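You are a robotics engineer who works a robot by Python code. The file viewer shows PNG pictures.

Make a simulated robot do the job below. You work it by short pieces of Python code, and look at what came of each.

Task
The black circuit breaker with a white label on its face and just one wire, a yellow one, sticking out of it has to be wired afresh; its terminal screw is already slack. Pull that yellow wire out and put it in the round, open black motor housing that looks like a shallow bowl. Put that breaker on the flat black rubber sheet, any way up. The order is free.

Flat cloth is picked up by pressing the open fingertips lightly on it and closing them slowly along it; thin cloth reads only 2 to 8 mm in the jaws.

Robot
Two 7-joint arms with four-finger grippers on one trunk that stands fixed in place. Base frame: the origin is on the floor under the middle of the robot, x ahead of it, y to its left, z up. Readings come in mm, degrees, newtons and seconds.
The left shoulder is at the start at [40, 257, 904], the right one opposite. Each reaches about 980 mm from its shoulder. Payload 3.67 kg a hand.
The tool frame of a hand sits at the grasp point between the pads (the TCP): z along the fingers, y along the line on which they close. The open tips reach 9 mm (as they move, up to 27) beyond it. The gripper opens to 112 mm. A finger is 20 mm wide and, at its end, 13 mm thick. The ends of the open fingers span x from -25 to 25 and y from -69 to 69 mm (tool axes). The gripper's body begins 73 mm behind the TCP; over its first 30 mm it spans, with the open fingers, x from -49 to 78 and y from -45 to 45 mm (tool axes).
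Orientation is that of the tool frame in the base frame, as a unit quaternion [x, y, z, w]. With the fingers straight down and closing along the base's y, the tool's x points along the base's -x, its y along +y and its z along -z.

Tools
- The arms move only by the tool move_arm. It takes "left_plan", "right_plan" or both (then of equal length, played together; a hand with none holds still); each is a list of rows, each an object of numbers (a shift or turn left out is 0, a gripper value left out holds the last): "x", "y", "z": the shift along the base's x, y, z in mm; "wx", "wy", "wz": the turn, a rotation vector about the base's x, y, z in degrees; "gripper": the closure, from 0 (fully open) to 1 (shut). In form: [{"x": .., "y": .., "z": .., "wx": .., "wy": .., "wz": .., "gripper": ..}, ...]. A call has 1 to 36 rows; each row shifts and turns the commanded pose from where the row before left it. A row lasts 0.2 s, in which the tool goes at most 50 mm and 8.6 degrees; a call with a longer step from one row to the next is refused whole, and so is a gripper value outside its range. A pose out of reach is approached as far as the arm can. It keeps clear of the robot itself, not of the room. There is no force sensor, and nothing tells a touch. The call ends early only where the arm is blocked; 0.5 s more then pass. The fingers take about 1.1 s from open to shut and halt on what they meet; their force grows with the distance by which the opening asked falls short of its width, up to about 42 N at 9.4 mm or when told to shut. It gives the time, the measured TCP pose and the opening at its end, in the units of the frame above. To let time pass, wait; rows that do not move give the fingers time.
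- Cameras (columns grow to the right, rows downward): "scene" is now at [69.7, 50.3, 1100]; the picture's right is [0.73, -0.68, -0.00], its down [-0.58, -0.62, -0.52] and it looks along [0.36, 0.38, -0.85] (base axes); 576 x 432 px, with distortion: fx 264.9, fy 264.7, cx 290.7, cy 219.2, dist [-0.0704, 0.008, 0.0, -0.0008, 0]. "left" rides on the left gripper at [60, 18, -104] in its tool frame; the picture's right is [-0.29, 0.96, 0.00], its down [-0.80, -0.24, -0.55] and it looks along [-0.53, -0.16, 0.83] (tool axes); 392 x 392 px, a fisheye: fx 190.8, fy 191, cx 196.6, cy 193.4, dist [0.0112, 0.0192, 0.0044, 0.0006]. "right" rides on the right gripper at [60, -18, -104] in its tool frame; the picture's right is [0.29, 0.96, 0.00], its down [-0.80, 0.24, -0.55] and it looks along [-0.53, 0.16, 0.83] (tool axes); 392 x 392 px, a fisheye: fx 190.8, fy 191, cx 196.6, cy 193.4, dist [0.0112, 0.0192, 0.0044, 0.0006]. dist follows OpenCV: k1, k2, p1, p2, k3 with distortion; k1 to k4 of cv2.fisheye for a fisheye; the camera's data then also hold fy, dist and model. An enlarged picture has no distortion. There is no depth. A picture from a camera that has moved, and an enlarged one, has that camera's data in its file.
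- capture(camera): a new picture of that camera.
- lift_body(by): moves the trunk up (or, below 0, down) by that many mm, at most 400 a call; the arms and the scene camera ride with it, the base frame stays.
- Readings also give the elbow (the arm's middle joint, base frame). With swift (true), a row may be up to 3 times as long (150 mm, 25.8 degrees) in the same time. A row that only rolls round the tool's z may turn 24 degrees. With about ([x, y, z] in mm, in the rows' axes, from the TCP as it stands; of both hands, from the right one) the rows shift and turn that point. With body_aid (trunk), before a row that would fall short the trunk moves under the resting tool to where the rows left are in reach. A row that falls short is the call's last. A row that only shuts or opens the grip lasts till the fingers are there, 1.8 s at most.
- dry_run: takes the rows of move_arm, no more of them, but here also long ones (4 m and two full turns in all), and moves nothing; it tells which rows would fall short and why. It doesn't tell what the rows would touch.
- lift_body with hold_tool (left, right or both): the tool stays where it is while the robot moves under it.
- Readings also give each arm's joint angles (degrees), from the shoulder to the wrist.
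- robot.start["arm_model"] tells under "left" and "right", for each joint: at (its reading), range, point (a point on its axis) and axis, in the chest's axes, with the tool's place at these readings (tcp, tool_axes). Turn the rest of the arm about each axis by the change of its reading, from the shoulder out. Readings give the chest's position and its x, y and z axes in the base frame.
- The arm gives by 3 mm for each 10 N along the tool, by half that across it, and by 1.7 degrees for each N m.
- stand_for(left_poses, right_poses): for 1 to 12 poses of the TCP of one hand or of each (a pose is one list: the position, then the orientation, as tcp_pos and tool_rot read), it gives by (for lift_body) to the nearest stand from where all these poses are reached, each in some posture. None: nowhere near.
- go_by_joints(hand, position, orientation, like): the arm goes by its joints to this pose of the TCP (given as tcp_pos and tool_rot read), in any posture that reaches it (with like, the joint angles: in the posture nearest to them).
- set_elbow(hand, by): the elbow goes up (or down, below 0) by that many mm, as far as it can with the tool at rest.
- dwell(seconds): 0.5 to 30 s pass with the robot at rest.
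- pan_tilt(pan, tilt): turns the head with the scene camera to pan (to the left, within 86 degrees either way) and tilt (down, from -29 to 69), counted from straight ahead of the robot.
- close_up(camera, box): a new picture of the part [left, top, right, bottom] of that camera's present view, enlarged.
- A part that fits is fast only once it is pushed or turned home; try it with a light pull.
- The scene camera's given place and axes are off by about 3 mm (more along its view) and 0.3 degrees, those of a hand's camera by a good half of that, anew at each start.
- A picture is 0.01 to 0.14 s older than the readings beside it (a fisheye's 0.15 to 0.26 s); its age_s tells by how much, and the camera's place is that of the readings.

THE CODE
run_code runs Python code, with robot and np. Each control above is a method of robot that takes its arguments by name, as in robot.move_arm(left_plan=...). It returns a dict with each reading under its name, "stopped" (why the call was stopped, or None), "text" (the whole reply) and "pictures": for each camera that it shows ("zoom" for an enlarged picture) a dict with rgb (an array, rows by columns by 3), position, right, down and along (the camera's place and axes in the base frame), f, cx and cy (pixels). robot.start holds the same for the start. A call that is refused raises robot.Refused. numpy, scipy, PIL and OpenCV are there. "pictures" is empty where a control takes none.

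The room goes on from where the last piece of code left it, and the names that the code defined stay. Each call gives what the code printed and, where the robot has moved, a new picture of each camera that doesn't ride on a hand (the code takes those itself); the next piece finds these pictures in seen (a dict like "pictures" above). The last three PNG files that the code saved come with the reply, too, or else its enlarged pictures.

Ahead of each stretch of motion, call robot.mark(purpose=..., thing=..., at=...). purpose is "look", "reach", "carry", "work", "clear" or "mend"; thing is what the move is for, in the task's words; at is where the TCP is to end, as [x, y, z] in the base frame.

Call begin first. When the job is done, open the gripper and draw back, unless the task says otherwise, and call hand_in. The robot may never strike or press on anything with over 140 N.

Request:
begin()

```text
The code runs in /workdir/runs/start0.
clock: 0.0
left_tcp_pos: [343.5, 484.0, 664.1]
left_tool_rot: [0.0, 1.0, 0.0, 0.0]
left_gripper_width: 111.9
left_joint angles: [-34.6, 60.3, 43.9, 130.0, 74.2, -109.1, 18.1]
left_elbow: [-27.2, 574.4, 764.0]
right_tcp_pos: [463.9, -365.2, 611.6]
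right_tool_rot: [0.0, 1.0, 0.0, -0.001]
right_gripper_width: 111.8
right_joint angles: [44.6, 75.8, -50.6, 118.3, -101.4, 90.2, -141.1]
right_elbow: [132.8, -587.1, 840.0]
trunk travel left (down, up): [-25.0, 489.0]
chest position: [2.1, 0.2, 903.3]
chest axes: [[1.0, -0.0002, -0.0027], [0.0002, 1.0, -0.0003], [0.0027, 0.0003, 1.0]]
head pan, tilt: [47.0, 58.4]
at 0 s; pictures: scene
```

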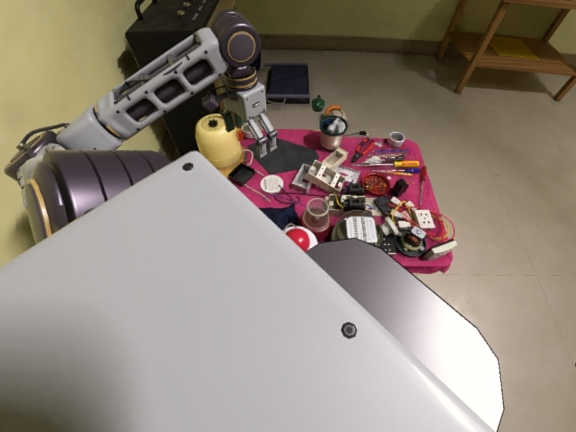

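```python
import json
print({k:(v if k not in('pictures','text') else None) for k,v in robot.start.items()})
p=robot.start['pictures']['scene']
print({k:v for k,v in p.items() if k!='rgb'})
from PIL import Image
r=robot.close_up(camera='scene', box=[220,110,460,290])
Image.fromarray(r['pictures']['zoom']['rgb']).save('z1.png')
print({k:v for k,v in r['pictures']['zoom'].items() if k!='rgb'})
print(r['pictures']['zoom']['rgb'].shape)
```

```text
{'stopped': None, 'text': None, 'clock': 0.0, 'left_tcp_pos': [343.5, 484.0, 664.1], 'left_tool_rot': [0.0, 1.0, 0.0, 0.0], 'left_gripper_width': 111.9, 'left_joint angles': [-34.6, 60.3, 43.9, 130.0, 74.2, -109.1, 18.1], 'left_elbow': [-27.2, 574.4, 764.0], 'right_tcp_pos': [463.9, -365.2, 611.6], 'right_tool_rot': [0.0, 1.0, 0.0, -0.001], 'right_gripper_width': 111.8, 'right_joint angles': [44.6, 75.8, -50.6, 118.3, -101.4, 90.2, -141.1], 'right_elbow': [132.8, -587.1, 840.0], 'trunk travel left (down, up)': [-25.0, 489.0], 'chest position': [2.1, 0.2, 903.3], 'chest axes': [[1.0, -0.0002, -0.0027], [0.0002, 1.0, -0.0003], [0.0027, 0.0003, 1.0]], 'head pan, tilt': [47.0, 58.4], 'pictures': None, 'arm_model': {'left': {'at': [-34.55, 60.31, 43.93, 129.96, 74.25, -109.13, 18.14], 'range': [[-66.0, 170.0], [-23.0, 147.0], [-147.0, 147.0], [2.0, 144.0], [-164.0, 164.0], [-115.0, 115.0], [-172.0, 172.0]], 'point': [[37.5, 180.8, 1.1], [37.5, 256.3, 1.1], [8.0, 347.9, -42.0], [-30.6, 572.8, -139.5], [96.5, 563.8, -105.4], [340.0, 483.7, -15.2], [340.2, 483.7, -70.2]], 'axis': [[0.0, -1.0, -0.0003], [0.8251, 0.0002, -0.5649], [0.2798, -0.8689, 0.4084], [0.219, -0.3564, -0.9083], [-0.8962, 0.2947, -0.3318], [-0.3119, -0.9501, -0.0013], [-0.0044, 0.0001, 1.0]], 'slides': [False, False, False, False, False, False, False], 'tcp': [340.9,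 483.7, -236.7], 'tool_axes': [[-1.0, 0.0006, -0.0044], [0.0006, 1.0, -0.0001], [0.0044, -0.0001, -1.0]]}, 'right': {'at': [44.58, 75.76, -50.63, 118.35, -101.37, 90.23, -141.12], 'range': [[-66.0, 170.0], [-23.0, 147.0], [-147.0, 147.0], [2.0, 144.0], [-164.0, 164.0], [-115.0, 115.0], [-172.0, 172.0]], 'point': [[37.5, -181.3, 1.0], [37.5, -256.8, 0.9], [55.8, -359.0, -17.5], [130.0, -591.3, -63.3], [249.5, -535.7, -68.7], [461.0, -365.2, -66.6], [461.2, -365.2, -121.6]], 'axis': [[0.0, -1.0, -0.0003], [-0.7104, 0.0002, -0.7038], [0.1731, -0.9692, -0.175], [0.1164, -0.1563, 0.9808], [0.7785, 0.6276, 0.0076], [-0.6276, 0.7785, -0.0025], [0.0044, 0.0003, -1.0]], 'slides': [False, False, False, False, False, False, False], 'tcp': [462.0, -365.2, -288.1], 'tool_axes': [[-1.0, 0.0001, -0.0044], [0.0001, 1.0, 0.0003], [0.0044, 0.0003, -1.0]]}}}
{'position': array([  69.7,   50.3, 1100. ]), 'right': array([ 0.7313, -0.6821, -0.0018]), 'down': array([-0.5823, -0.623 , -0.5223]), 'along': array([ 0.3551,  0.383 , -0.8528]), 'f': 264.9, 'cx': 290.7, 'cy': 219.2, 'fy': 264.7, 'dist': array([-0.0704,  0.008 ,  0.    , -0.0008,  0.    ]), 'model': 'radial', 'age_s': 0.025}
{'position': array([  69.7,   50.3, 1100. ]), 'right': array([ 0.7313, -0.6821, -0.0018]), 'down': array([-0.5823, -0.623 , -0.5223]), 'along': array([ 0.3551,  0.383 , -0.8528]), 'f': 613.4, 'cx': 166.2, 'cy': 264.5, 'age_s': 0.025}
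(435, 576, 3)
at 0 s; pictures: z1.png
```

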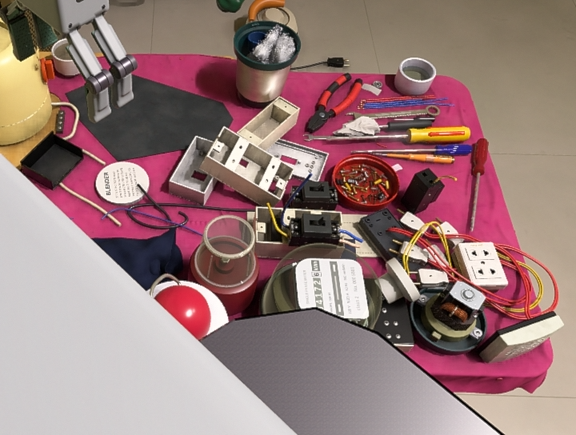

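```python
def zoom(cam, box, name, scale=1):
    r=robot.close_up(camera=cam, box=box)
    z=r['pictures']['zoom']
    im=Image.fromarray(z['rgb'])
    if scale!=1: im=im.resize((int(im.width*scale),int(im.height*scale)),Image.LANCZOS)
    im.save(name)
    return z
za=zoom('scene',[315,165,395,225],'z1.png',1.7)
zb=zoom('scene',[370,180,460,270],'z2.png',1.7)
zc=zoom('scene',[270,190,390,260],'z3.png',1.7)
```

```text
at 0 s; pictures: z1.png, z2.png, z3.png
```

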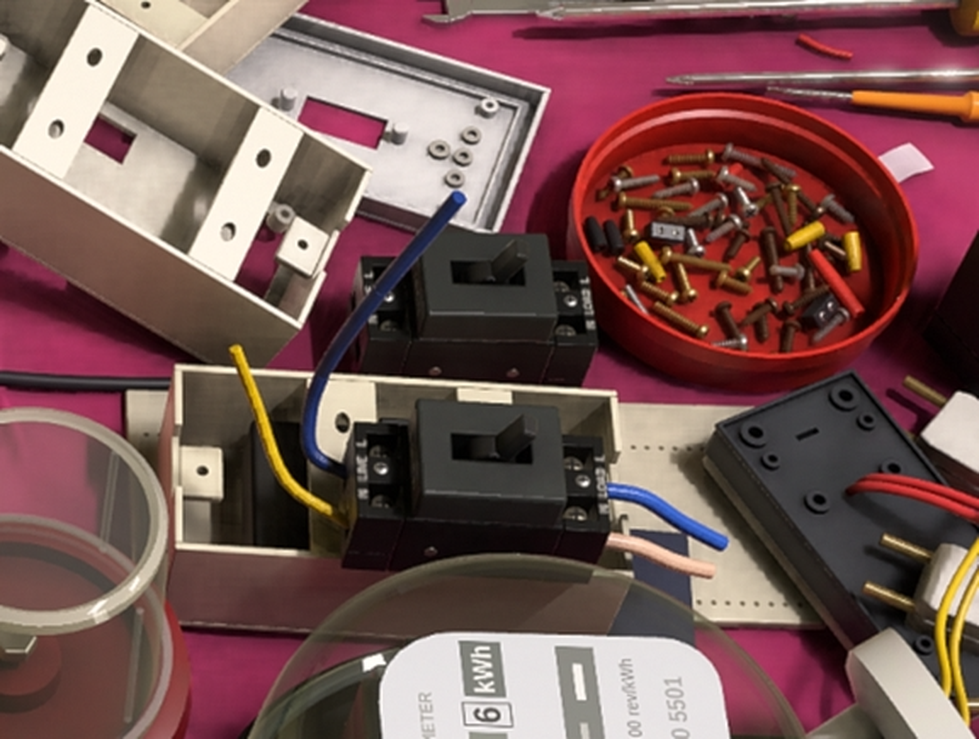

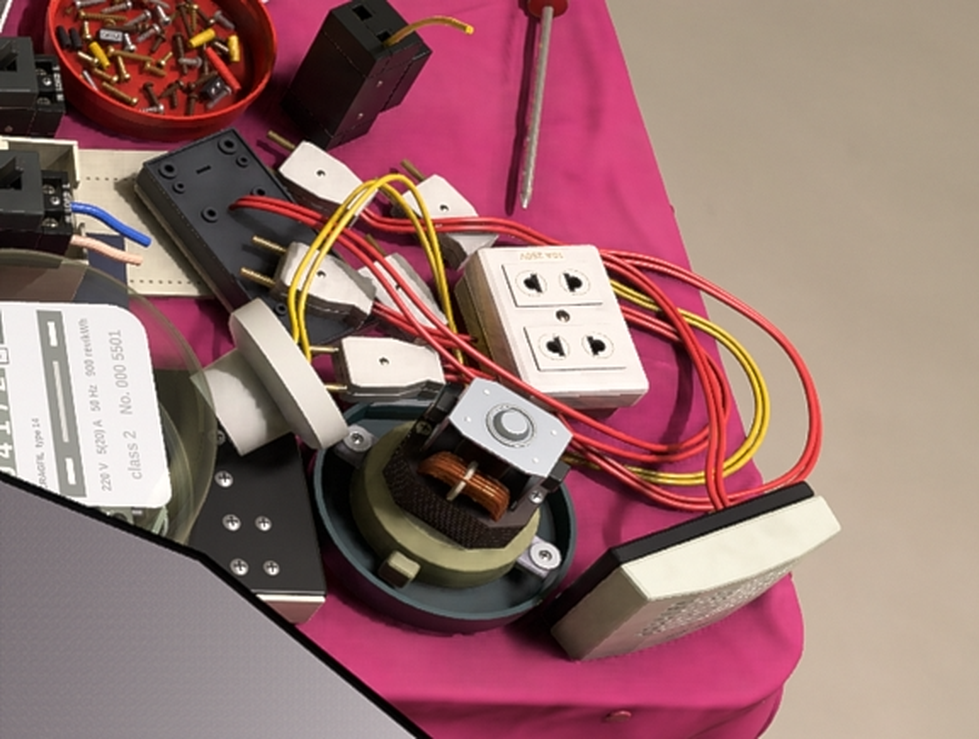

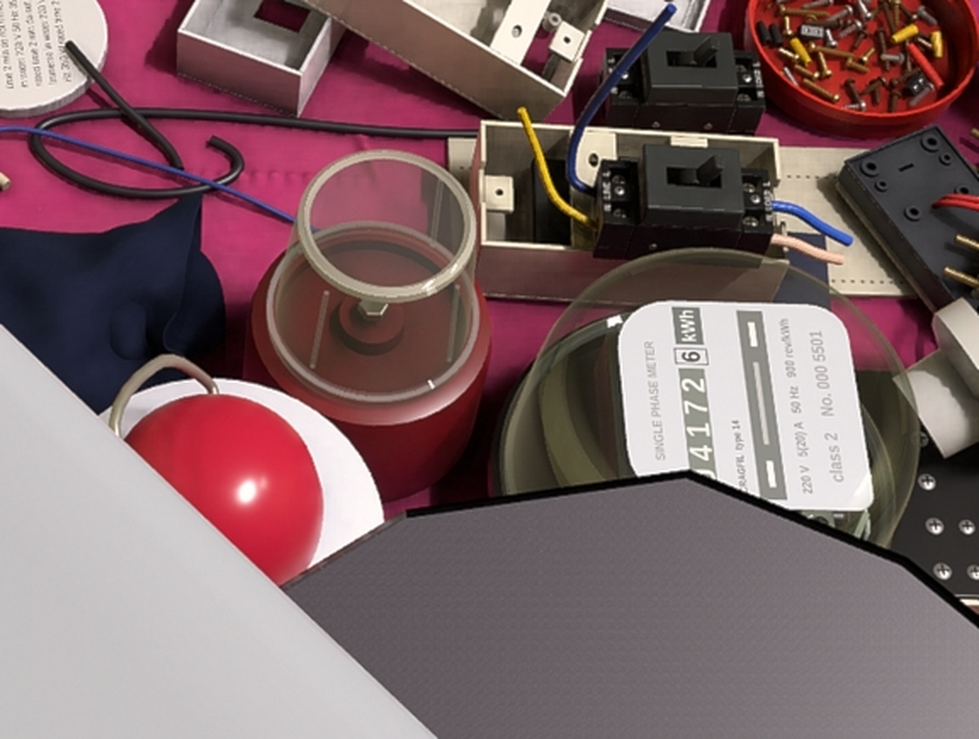

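```python
za=zoom('scene',[380,167,424,207],'z1.png',1.7)
zb=zoom('scene',[190,100,330,210],'z2.png',1.7)
zc=zoom('scene',[300,80,440,190],'z3.png',1.7)
```

```text
at 0 s; pictures: z1.png, z2.png, z3.png
```

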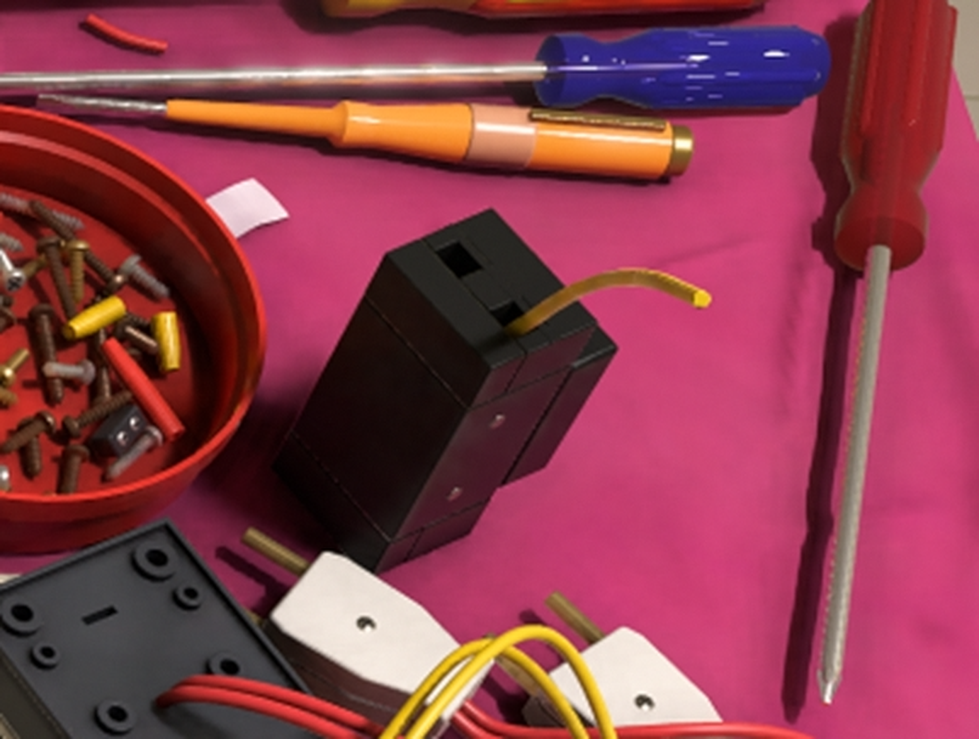

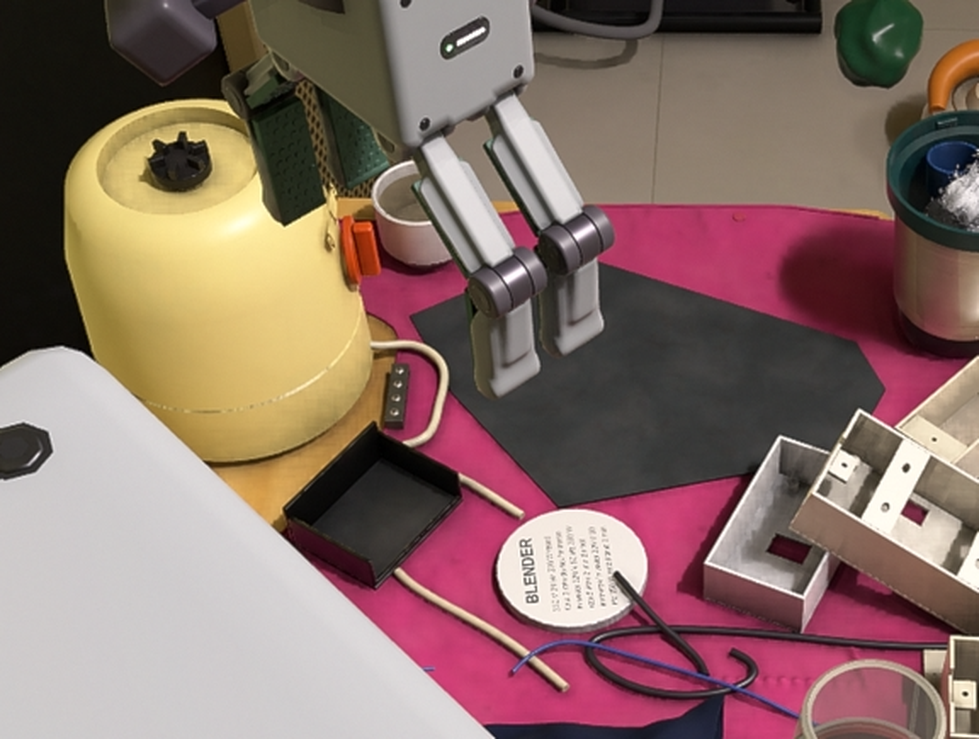

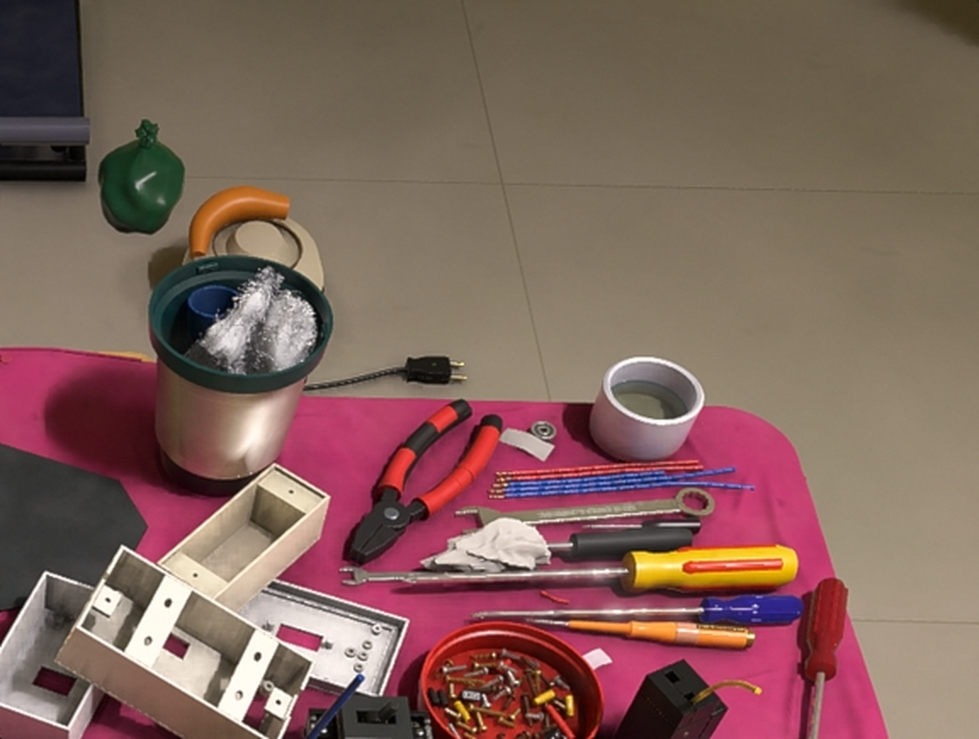

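```python
for c in ['left','right']:
    r=robot.capture(camera=c)
    p=r['pictures'][c]
    Image.fromarray(p['rgb']).resize((900,900),Image.LANCZOS).save(c+'.png')
    print({k:v for k,v in p.items() if k!='rgb'})
```

```text
{'position': array([285.2, 501.9, 767.1]), 'right': array([2.905e-01, 9.569e-01, 2.000e-04]), 'down': array([ 0.7974, -0.2422,  0.5527]), 'along': array([ 0.5289, -0.1604, -0.8334]), 'f': 190.8, 'cx': 196.6, 'cy': 193.4, 'fy': 191.0, 'dist': array([0.0112, 0.0192, 0.0044, 0.0006]), 'model': 'fisheye', 'age_s': 0.236}
{'position': array([ 404.3, -383.6,  716.4]), 'right': array([-2.880e-01,  9.576e-01, -6.000e-04]), 'down': array([0.7975, 0.2402, 0.5534]), 'along': array([ 0.5301,  0.1589, -0.8329]), 'f': 190.8, 'cx': 196.6, 'cy': 193.4, 'fy': 191.0, 'dist': array([0.0112, 0.0192, 0.0044, 0.0006]), 'model': 'fisheye', 'age_s': 0.196}
at 0 s; pictures: left.png, right.png
```

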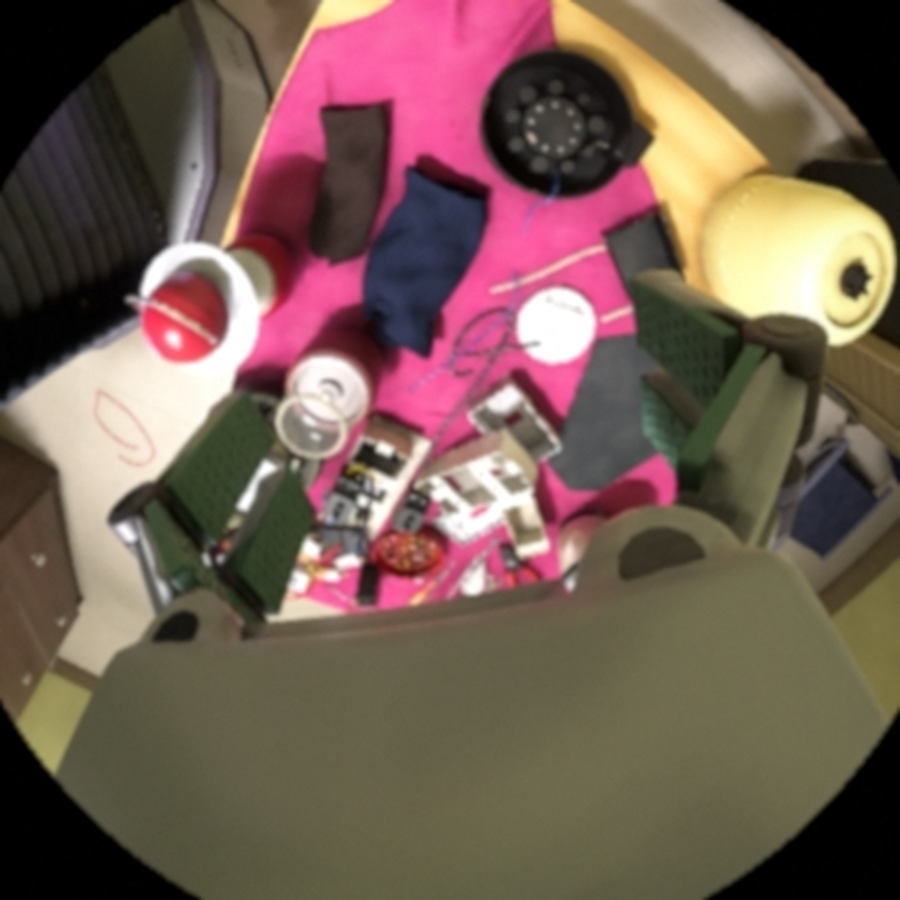

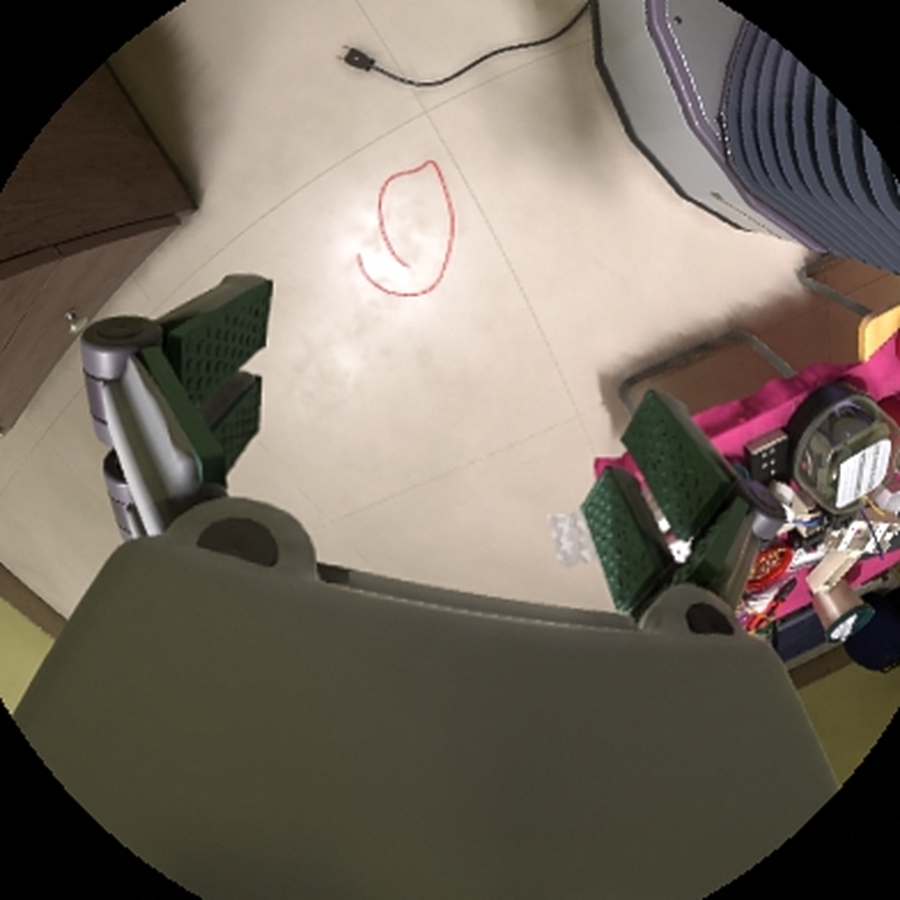

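```python
import cv2
def ray(p,u,v):
    m=p.get('model')
    fx=p['f']; fy=p.get('fy',fx)
    if m=='fisheye':
        K=np.array([[fx,0,p['cx']],[0,fy,p['cy']],[0,0,1.]])
        xd=(u-p['cx'])/fx; yd=(v-p['cy'])/fy
        td=np.hypot(xd,yd); k=p['dist']; t=td
        for i in range(30):
            t=t-(t*(1+k[0]*t**2+k[1]*t**4+k[2]*t**6+k[3]*t**8)-td)/(1+3*k[0]*t**2+5*k[1]*t**4+7*k[2]*t**6+9*k[3]*t**8)
        d=np.array([np.sin(t)*xd/td,np.sin(t)*yd/td,np.cos(t)])
    elif m=='radial':
        K=np.array([[fx,0,p['cx']],[0,fy,p['cy']],[0,0,1.]])
        q=cv2.undistortPointsIter(np.array([[[u,v]]],float),K,np.array(p['dist'],float),None,None,(3,100,1e-9))[0,0]
        d=np.array([q[0],q[1],1.])
    else:
        d=np.array([(u-p['cx'])/fx,(v-p['cy'])/fy,1.])
    w=d[0]*np.array(p['right'])+d[1]*np.array(p['down'])+d[2]*np.array(p['along'])
    return np.array(p['position'],float), w/np.linalg.norm(w)
def proj(p,X):
    X=np.array(X,float)-np.array(p['position'])
    d=np.array([X@p['right'],X@p['down'],X@p['along']])
    m=p.get('model'); fx=p['f']; fy=p.get('fy',fx)
    if m=='fisheye':
        r=np.hypot(d[0],d[1]); t=np.arctan2(r,d[2]); k=p['dist']
        td=t*(1+k[0]*t**2+k[1]*t**4+k[2]*t**6+k[3]*t**8)
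        return np.array([p['cx']+fx*td*d[0]/r,p['cy']+fy*td*d[1]/r])
    x,y=d[0]/d[2],d[1]/d[2]
    if m=='radial':
        k1,k2,p1,p2,k3=p['dist']; r2=x*x+y*y
        s=1+k1*r2+k2*r2**2+k3*r2**3
        x,y=x*s+2*p1*x*y+p2*(r2+2*x*x), y*s+p1*(r2+2*y*y)+2*p2*x*y
    return np.array([p['cx']+fx*x,p['cy']+fy*y])
def onz(p,u,v,z):
    o,d=ray(p,u,v); return o+d*(z-o[2])/d[2]
def tri(*rs):
    A=np.zeros((3,3));b=np.zeros(3)
    for o,d in rs:
        M=np.eye(3)-np.outer(d,d);A+=M;b+=M@o
    X=np.linalg.solve(A,b)
    return X,[float(np.linalg.norm(np.cross(X-o,d))) for o,d in rs]
np.set_printoptions(precision=1,suppress=True)
L0=robot.capture(camera='left')['pictures']['left']
R0=robot.capture(camera='right')['pictures']['right']
S0=robot.capture(camera='scene')['pictures']['scene']
zl1=zoom('left',[200,10,295,105],'z1.png',2)
zl2=zoom('left',[125,205,205,285],'z2.png',2)
zl3=zoom('left',[195,105,315,225],'z3.png',2)
for z in (zl1,zl2,zl3): print({k:v for k,v in z.items() if k!='rgb'}, z['rgb'].shape)
```

```text
{'position': array([285.2, 501.9, 767.1]), 'right': array([0.3, 1. , 0. ]), 'down': array([ 0.8, -0.2,  0.6]), 'along': array([ 0.5, -0.2, -0.8]), 'f': 382.3, 'cx': 35.9, 'cy': 581.9, 'age_s': 0.236} (392, 392, 3)
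{'position': array([285.2, 501.9, 767.1]), 'right': array([0.3, 1. , 0. ]), 'down': array([ 0.8, -0.2,  0.6]), 'along': array([ 0.5, -0.2, -0.8]), 'f': 810.2, 'cx': 349.2, 'cy': -49.6, 'age_s': 0.236} (392, 392, 3)
{'position': array([285.2, 501.9, 767.1]), 'right': array([0.3, 1. , 0. ]), 'down': array([ 0.8, -0.2,  0.6]), 'along': array([ 0.5, -0.2, -0.8]), 'f': 504.9, 'cx': 4.5, 'cy': 292.2, 'age_s': 0.236} (392, 392, 3)
at 0 s; pictures: z1.png, z2.png, z3.png
```

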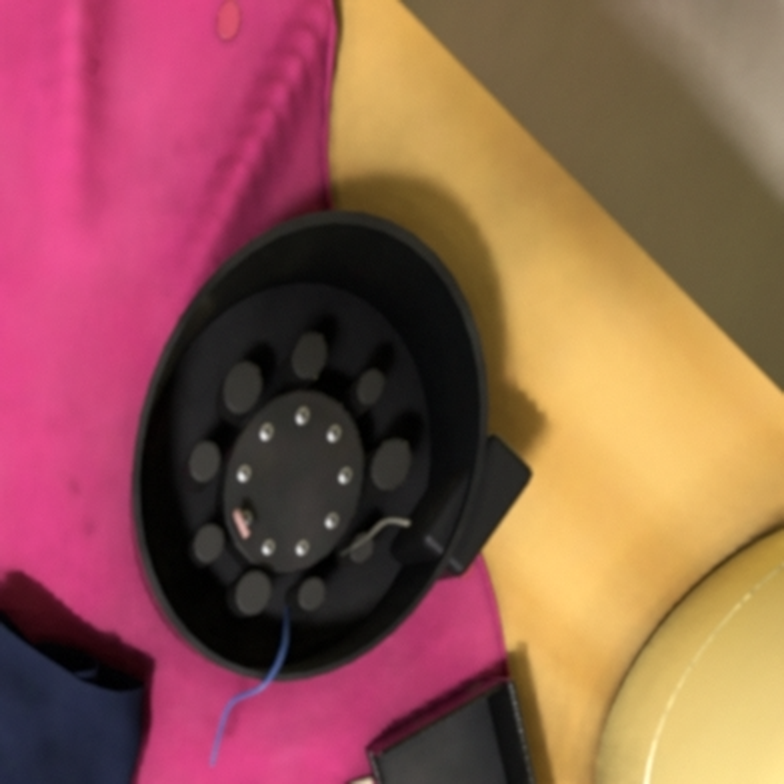

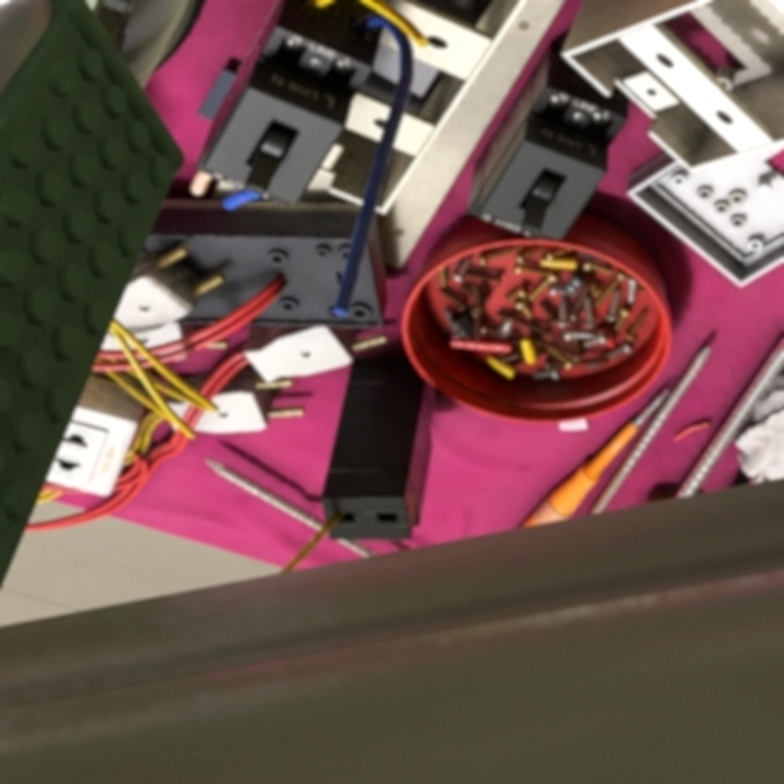

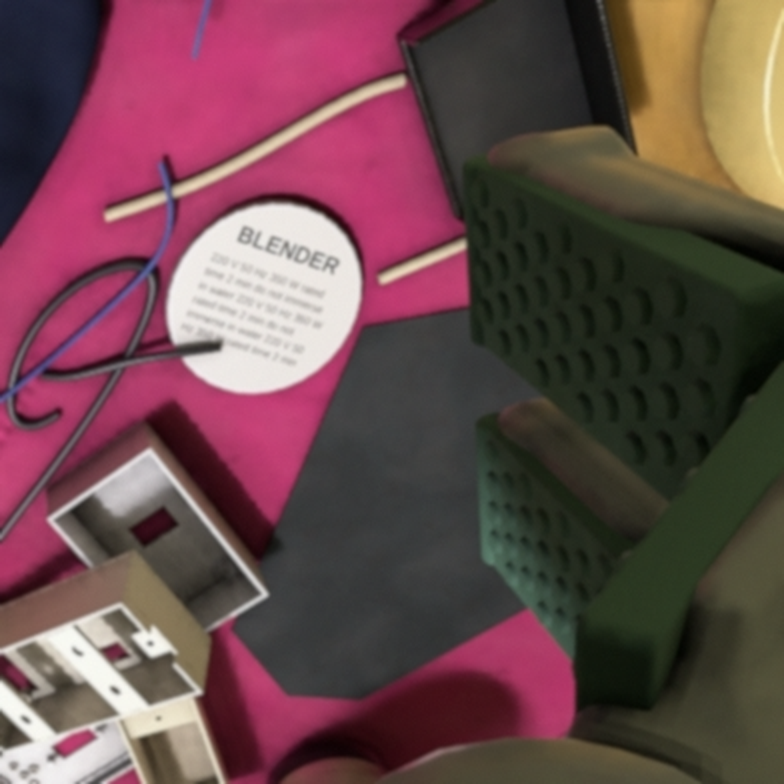

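```python
def rz(z,u,v,s): return ray(z,(u+.5)/s-.5,(v+.5)/s-.5)
def oz(z,u,v,s,h):
    o,d=rz(z,u,v,s); return o+d*(h-o[2])/d[2]
for n,a,b in [('sheet corner',(558,506),(363,325)),('beige1',(521,514),(381,279)),('beige2',(566,687),(107,215)),('sheet2',(885,390),(289,694)),('sheet3',(855,341),(360,698)),('blackwire',(617,574),(220,345))]:
    print(n,tri(rz(zb,*a,1.7),rz(zl3,*b,2)))
for n,a,b in [('paper',(247,207),(573,425)),('top near-right',(490,367),(326,499)),('top near-left',(386,257),(407,497)),('top far-left',(492,208),(410,537)),('hole2',(458,259),(387,517)),('wire base',(513,328),(340,517)),('sd tip',(826,700),(208,462)),('plug screw',(366,624),(306,354)),('plug2 screw',(644,701),(224,414)),('red bit',(125,37),(692,429))]:
    print(n,tri(rz(za,*a,1.7),rz(zl2,*b,2)))
```

```text
sheet corner (array([482.7, 613.6, 307.8]), [2.542079372997454, 2.542079372997219])
beige1 (array([463.1, 623.9, 307.6]), [2.9848460030297836, 2.984846003029727])
beige2 (array([401.2, 511.8, 303.9]), [2.4674580488635836, 2.4674580488637377])
sheet2 (array([695.7, 547.9, 306.6]), [2.6285340553769783, 2.628534055376903])
sheet3 (array([707.2, 586.7, 312. ]), [1.6351640939267909, 1.6351640939265466])
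blackwire (array([471.3, 547.7, 312.5]), [2.236854122026279, 2.236854122026285])
paper (array([816.6, 282.7, 307.6]), [3.159975772946856, 3.1599757729467255])
top near-right (array([756.8, 207.4, 371.5]), [2.3456181076195737, 2.3456181076194285])
top near-left (array([765.4, 237.4, 371. ]), [2.2701086460807516, 2.2701086460807747])
top far-left (array([788.5, 229.7, 372.6]), [1.3452893741592555, 1.3452893741593832])
hole2 (array([772.4, 226.7, 373.4]), [1.799046367067189, 1.7990463670671493])
wire base (array([766.3, 209.4, 373.5]), [2.2934749401429384, 2.293474940142965])
sd tip (array([789.4, 124.7, 312.6]), [2.1446123167187428, 2.1446123167188453])
plug screw (array([733.6, 197.8, 317.3]), [2.072798490402856, 2.072798490402798])
plug2 screw (array([758.3, 148.9, 316.9]), [1.8553688063426703, 1.855368806342754])
red bit (array([837.1, 330.4, 306.3]), [2.1607972252663945, 2.1607972252664784])
at 0 s; pictures: none, as the robot has not moved
```

```python
zl4=zoom('left',[105,135,205,235],'z1.png',2.2)
zs4=zoom('scene',[280,160,400,250],'z2.png',1.7)
zr4=zoom('right',[290,160,390,290],'z3.png',2.2)
for z in (zl4,zs4,zr4): print(z['f'],z['cx'],z['cy'], z['rgb'].shape)
# wire by epipolar crossing
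sw=[(513,328),(540,312),(570,293),(600,281),(635,275),(670,283),(703,298)]
lw=[(340,517),(325,532),(305,551),(287,569)]
for b in lw:
    best=None
    for i in range(len(sw)-1):
        for t in np.linspace(0,1,21):
            a=np.array(sw[i])*(1-t)+np.array(sw[i+1])*t
            X,e=tri(rz(za,*a,1.7),rz(zl2,*b,2))
            o1,d1=rz(za,*a,1.7);o2,d2=rz(zl2,*b,2)
            nn=np.cross(d1,d2);nn/=np.linalg.norm(nn); s=(o1-o2)@nn
            if best is None or abs(abs(s)-4.4)<best[0]: best=(abs(abs(s)-4.4),a,X,s)
    print(b,best)
```

```text
673.8 361.0 230.3 (392, 392, 3)
1252.1 50.5 286.1 (435, 576, 3)
342.3 -183.5 97.0 (392, 392, 3)
(340, 517) (np.float64(0.04792304758331056), array([514.3, 327.2]), array([766.5, 209.4, 373.4]), np.float64(4.35207695241669))
(325, 532) (np.float64(0.0231500924215986), array([530.5, 317.6]), array([762.4, 206.7, 382.2]), np.float64(4.423150092421599))
(305, 551) (np.float64(0.03068432475102778), array([612.2, 278.9]), array([769.1, 198.4, 389.3]), np.float64(-4.369315675248973))
(287, 569) (np.float64(0.0975182727200039), array([568.5, 293.9]), array([752.1, 200.5, 403.5]), np.float64(4.497518272720004))
at 0 s; pictures: z1.png, z2.png, z3.png
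```

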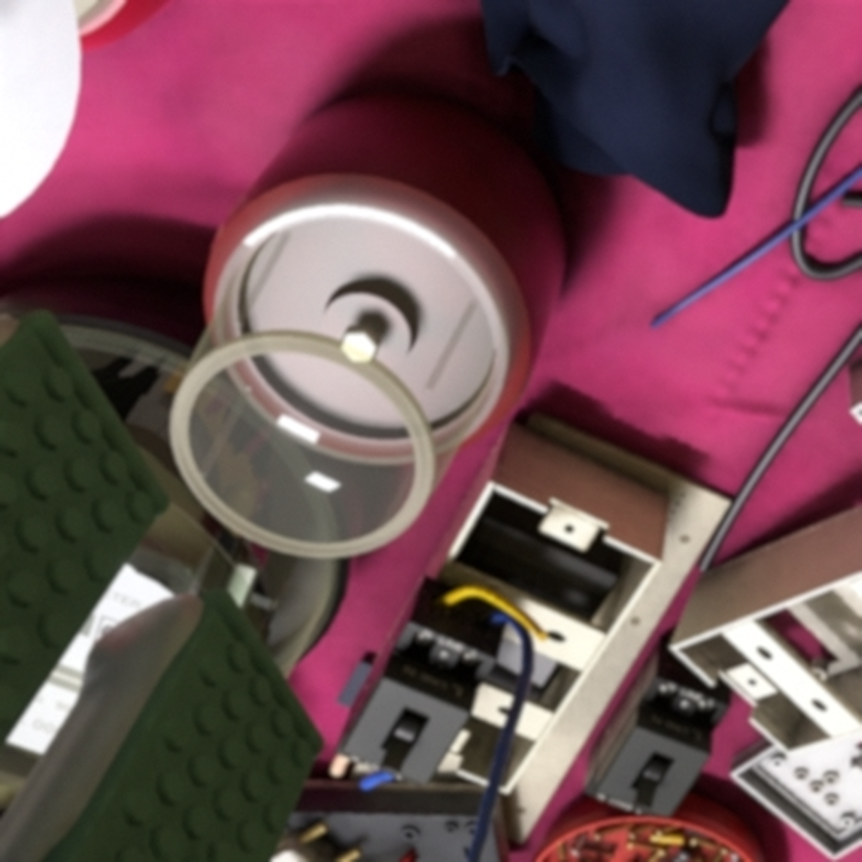

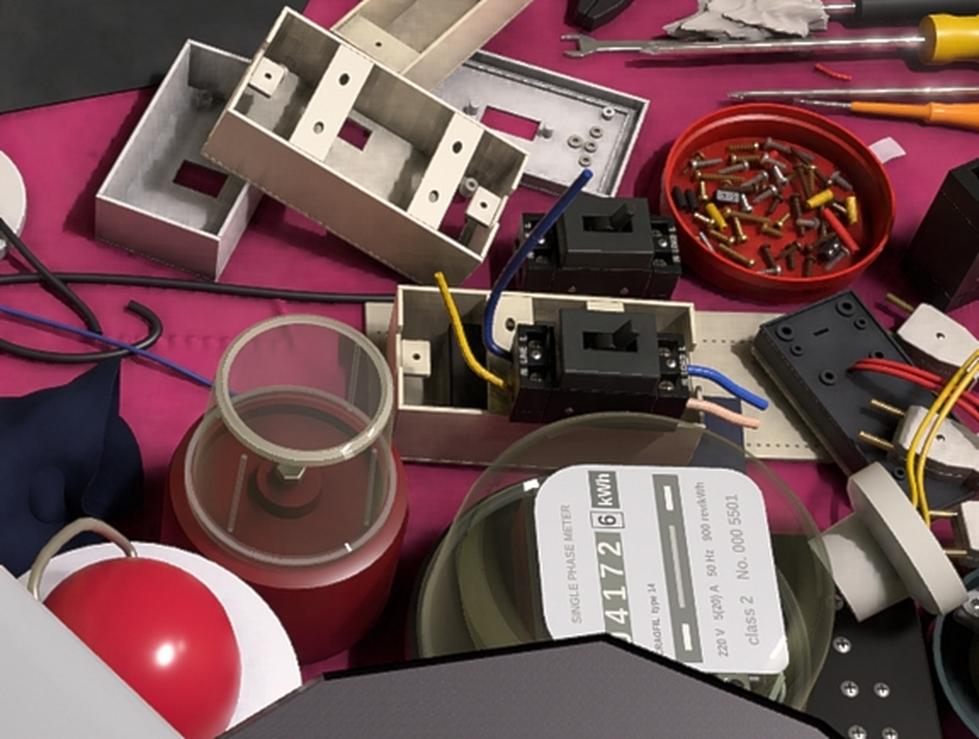

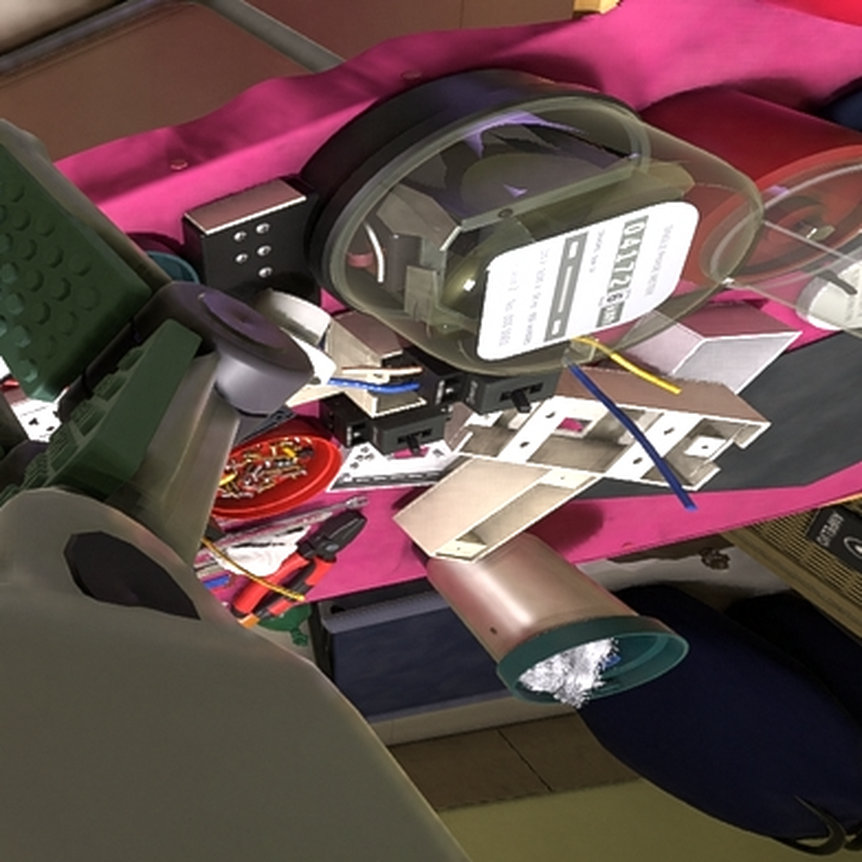

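```python
zr5=zoom('right',[318,238,348,268],'z3.png',2)
print('blue tip',tri(rz(zs4,587,174,1.7),rz(zr4,692,508,2.2),rz(zl2,341,311,2)))
print('blue tip S-R',tri(rz(zs4,587,174,1.7),rz(zr4,692,508,2.2)))
print('yel(4w) tip',tri(rz(zs4,439,275,1.7),rz(zr4,679,390,2.2),rz(zl4,545,637,2.2)))
print('wire tip',tri(rz(za,703,298,1.7),rz(zr4,303,598,2.2)))
print('jar top',tri(rz(zs4,303,390,1.7),rz(zl4,303,443,2.2)))
print('4w toggle',tri(rz(zs4,632,322,1.7),rz(zr4,524,408,2.2),rz(zl4,405,745,2.2)))
print('meter lbl',tri(rz(zs4,742,472,1.7),rz(zr4,482,355,2.2)))
print('lightblue tip',tri(rz(zs4,765,404,1.7),rz(zl2,226,205,2)))
print('lid ctr',tri(rz(zs4,779,193,1.7),rz(zl2,536,330,2)))
print('red wire root',tri(rz(zs4,853,366,1.7),rz(zl2,281,283,2)))
print('plug pin',tri(rz(za,247,536,1.7),rz(zl2,385,341,2)))
```

```text
blue tip (array([581. , 309.9, 456.4]), [3.055210771722168, 1.397775128410079, 2.119220587815059])
blue tip S-R (array([581.6, 312.1, 454.1]), [1.773749078628942, 1.7737490786289698])
yel(4w) tip (array([541.9, 341.3, 396.2]), [2.5993578787054057, 0.7282179714752316, 2.603793007130225])
wire tip (array([717.2, 172.3, 455.3]), [1.8185607047661643, 1.8185607047663792])
jar top (array([435.8, 323.3, 438.3]), [1.8803242795768988, 1.8803242795767257])
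4w toggle (array([581.6, 273.6, 390.9]), [0.6816577032676624, 1.902522530672842, 2.5600654827085334])
meter lbl (array([553. , 196.8, 397.6]), [0.17043508403981017, 0.1704350840399142])
lightblue tip (array([625.4, 222.5, 345.7]), [1.9986130320822402, 1.9986130320822229])
lid ctr (array([739.9, 295.9, 325. ]), [1.7116910896199637, 1.711691089619956])
red wire root (array([683.2, 212.6, 327.8]), [2.1734761960679654, 2.173476196067856])
plug pin (array([739.8, 228.7, 312.1]), [2.953256386456673, 2.9532563864568653])
at 0 s; pictures: z3.png
```

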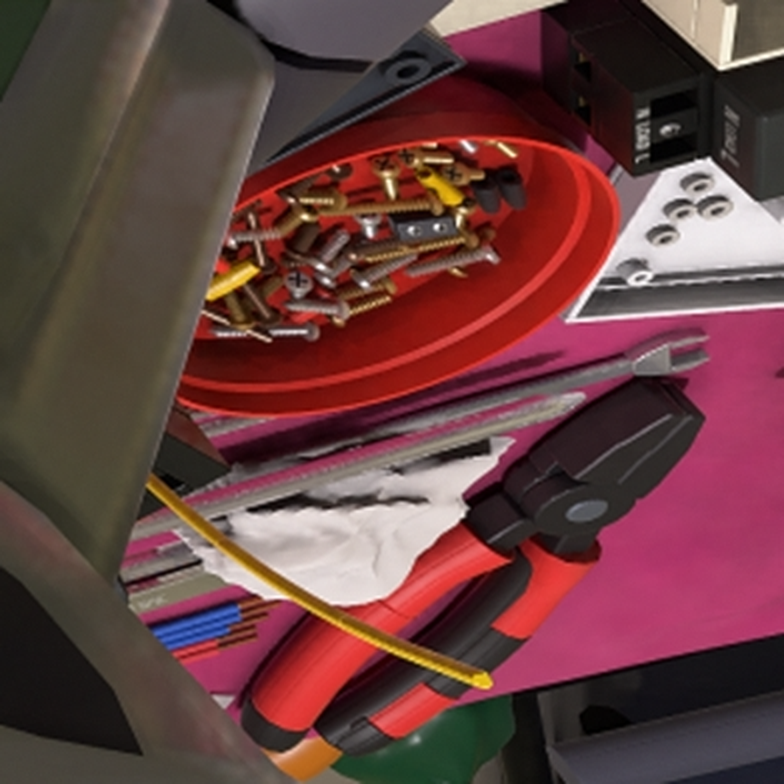

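```python
rw=[(152,484),(200,527),(250,565),(300,597),(350,625),(400,650),(450,670),(485,680)]
wire=[]
o1,d1=rz(za,703,298,1.7);o2,d2=rz(zr5,485,680,2)
nn=np.cross(d1,d2);nn/=np.linalg.norm(nn); s0=(o1-o2)@nn
print(s0,tri((o1,d1),(o2,d2)))
for b in rw:
    best=None
    for i in range(len(sw)-1):
        for t in np.linspace(0,1,41):
            a=np.array(sw[i])*(1-t)+np.array(sw[i+1])*t
            o1,d1=rz(za,*a,1.7);o2,d2=rz(zr5,*b,2)
            X,e=tri((o1,d1),(o2,d2))
            nn=np.cross(d1,d2);nn/=np.linalg.norm(nn); s=(o1-o2)@nn
            if best is None or abs(s-s0)<best[0]: best=(abs(s-s0),a,X,s)
    print(b,best, proj(zl2,best[2])*2); wire.append(best[2])
# housing rim
rim=[(340,213),(420,248),(470,315),(487,400),(472,500),(400,618),(290,678),(200,645),(150,570),(134,480),(160,365),(230,265)]
from scipy.optimize import least_squares
for h in (335,345,355):
    P=np.array([oz(zl1,*q,2,h) for q in rim])
    f=least_squares(lambda c:np.hypot(P[:,0]-c[0],P[:,1]-c[1])-c[2],[P[:,0].mean(),P[:,1].mean(),70])
    print(h,f.x,np.abs(f.fun).max())
for h in (308,315,325): print('hub',h,oz(zl1,294,482,2,h))
print('sheet',[oz(zb,*q,1.7,307) for q in [(410,316),(558,506),(885,390),(855,341),(602,263)]])
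print('sheet L',[oz(zl3,*q,2,307) for q in [(363,325),(232,625),(289,694),(360,698)]])
```

```text
-3.869649401793009 (array([717.4, 172.3, 455.3]), [1.934824700896482, 1.934824700896504])
(152, 484) (np.float64(0.01751917854261098), array([538.6, 312.8]), array([770.1, 207. , 376.2]), np.float64(-3.88716858033562)) [334.5 523.7]
(200, 527) (np.float64(0.06204210727254367), array([569.2, 293.5]), array([764.1, 202.5, 391. ]), np.float64(-3.9316915090655526)) [309.8 550.6]
(250, 565) (np.float64(0.03763933000744135), array([598.5, 281.6]), array([756.9, 197.4, 405. ]), np.float64(-3.9072887318004503)) [281.5 575.1]
(300, 597) (np.float64(0.04786374193704379), array([624.5, 276.8]), array([749. , 192.1, 417.5]), np.float64(-3.9175131437300528)) [251.3 596.3]
(350, 625) (np.float64(0.017339127461516668), array([651.6, 278.8]), array([740.3, 186. , 429.4]), np.float64(-3.8869885292545256)) [217.2 616. ]
(400, 650) (np.float64(0.0012630818958547785), array([683.2, 289. ]), array([730.8, 178.5, 441.1]), np.float64(-3.868386319897154)) [176.7 635.3]
(450, 670) (np.float64(0.0770725771162355), array([703., 298.]), array([722.1, 173.2, 450.6]), np.float64(-3.9467219789092445)) [143.  649.8]
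(485, 680) (np.float64(0.0), array([703., 298.]), array([717.4, 172.3, 455.3]), np.float64(-3.869649401793009)) [130.  655.5]
335 [252.3 616.1  72.4] 1.147840460526993
345 [253.  613.4  70.8] 1.1212762284884974
355 [253.8 610.8  69.1] 1.0947119969231807
hub 308 [251.1 617.2 308. ]
hub 315 [251.7 615.5 315. ]
hub 325 [252.4 612.9 325. ]
sheet [array([515.2, 801.6, 307. ]), array([480.3, 613.9, 307. ]), array([692.1, 546.1, 307. ]), array([709.2, 589. , 307. ]), array([638.8, 754. , 307. ])]
sheet L [array([485.8, 613.6, 307. ]), array([639.4, 525. , 307. ]), array([698.8, 548.5, 307. ]), array([714.1, 588.2, 307. ])]
at 0 s; pictures: none, as the robot has not moved
```

```python
from scipy.spatial.transform import Rotation as Rot
from PIL import ImageDraw
zg=zoom('scene',[185,50,325,170],'z1.png',2)
im=Image.open('z1.png'); d=ImageDraw.Draw(im)
T=np.array(robot.start['left_tcp_pos']); Rm=Rot.from_quat(robot.start['left_tool_rot']).as_matrix()
def drawbox(d,z,s,T,Rm,xr,yr,zr,col):
    import itertools
    C=[np.array(c) for c in itertools.product(xr,yr,zr)]
    for i in range(8):
        for j in range(i+1,8):
            if (C[i]!=C[j]).sum()==1:
                a=(proj(z,T+Rm@C[i])+.5)*s;b=(proj(z,T+Rm@C[j])+.5)*s
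                d.line([tuple(a),tuple(b)],fill=col)
drawbox(d,zg,2,T,Rm,(-49,78),(-45,45),(-103,-73),'red')
drawbox(d,zg,2,T,Rm,(-25,25),(-69,-56),(-30,9),'cyan')
drawbox(d,zg,2,T,Rm,(-25,25),(56,69),(-30,9),'cyan')
drawbox(d,zg,2,T,Rm,(58,62),(16,20),(-106,-102),'yellow')
im.save('z2.png')
```

```text
at 0 s; pictures: z1.png, z2.png
```

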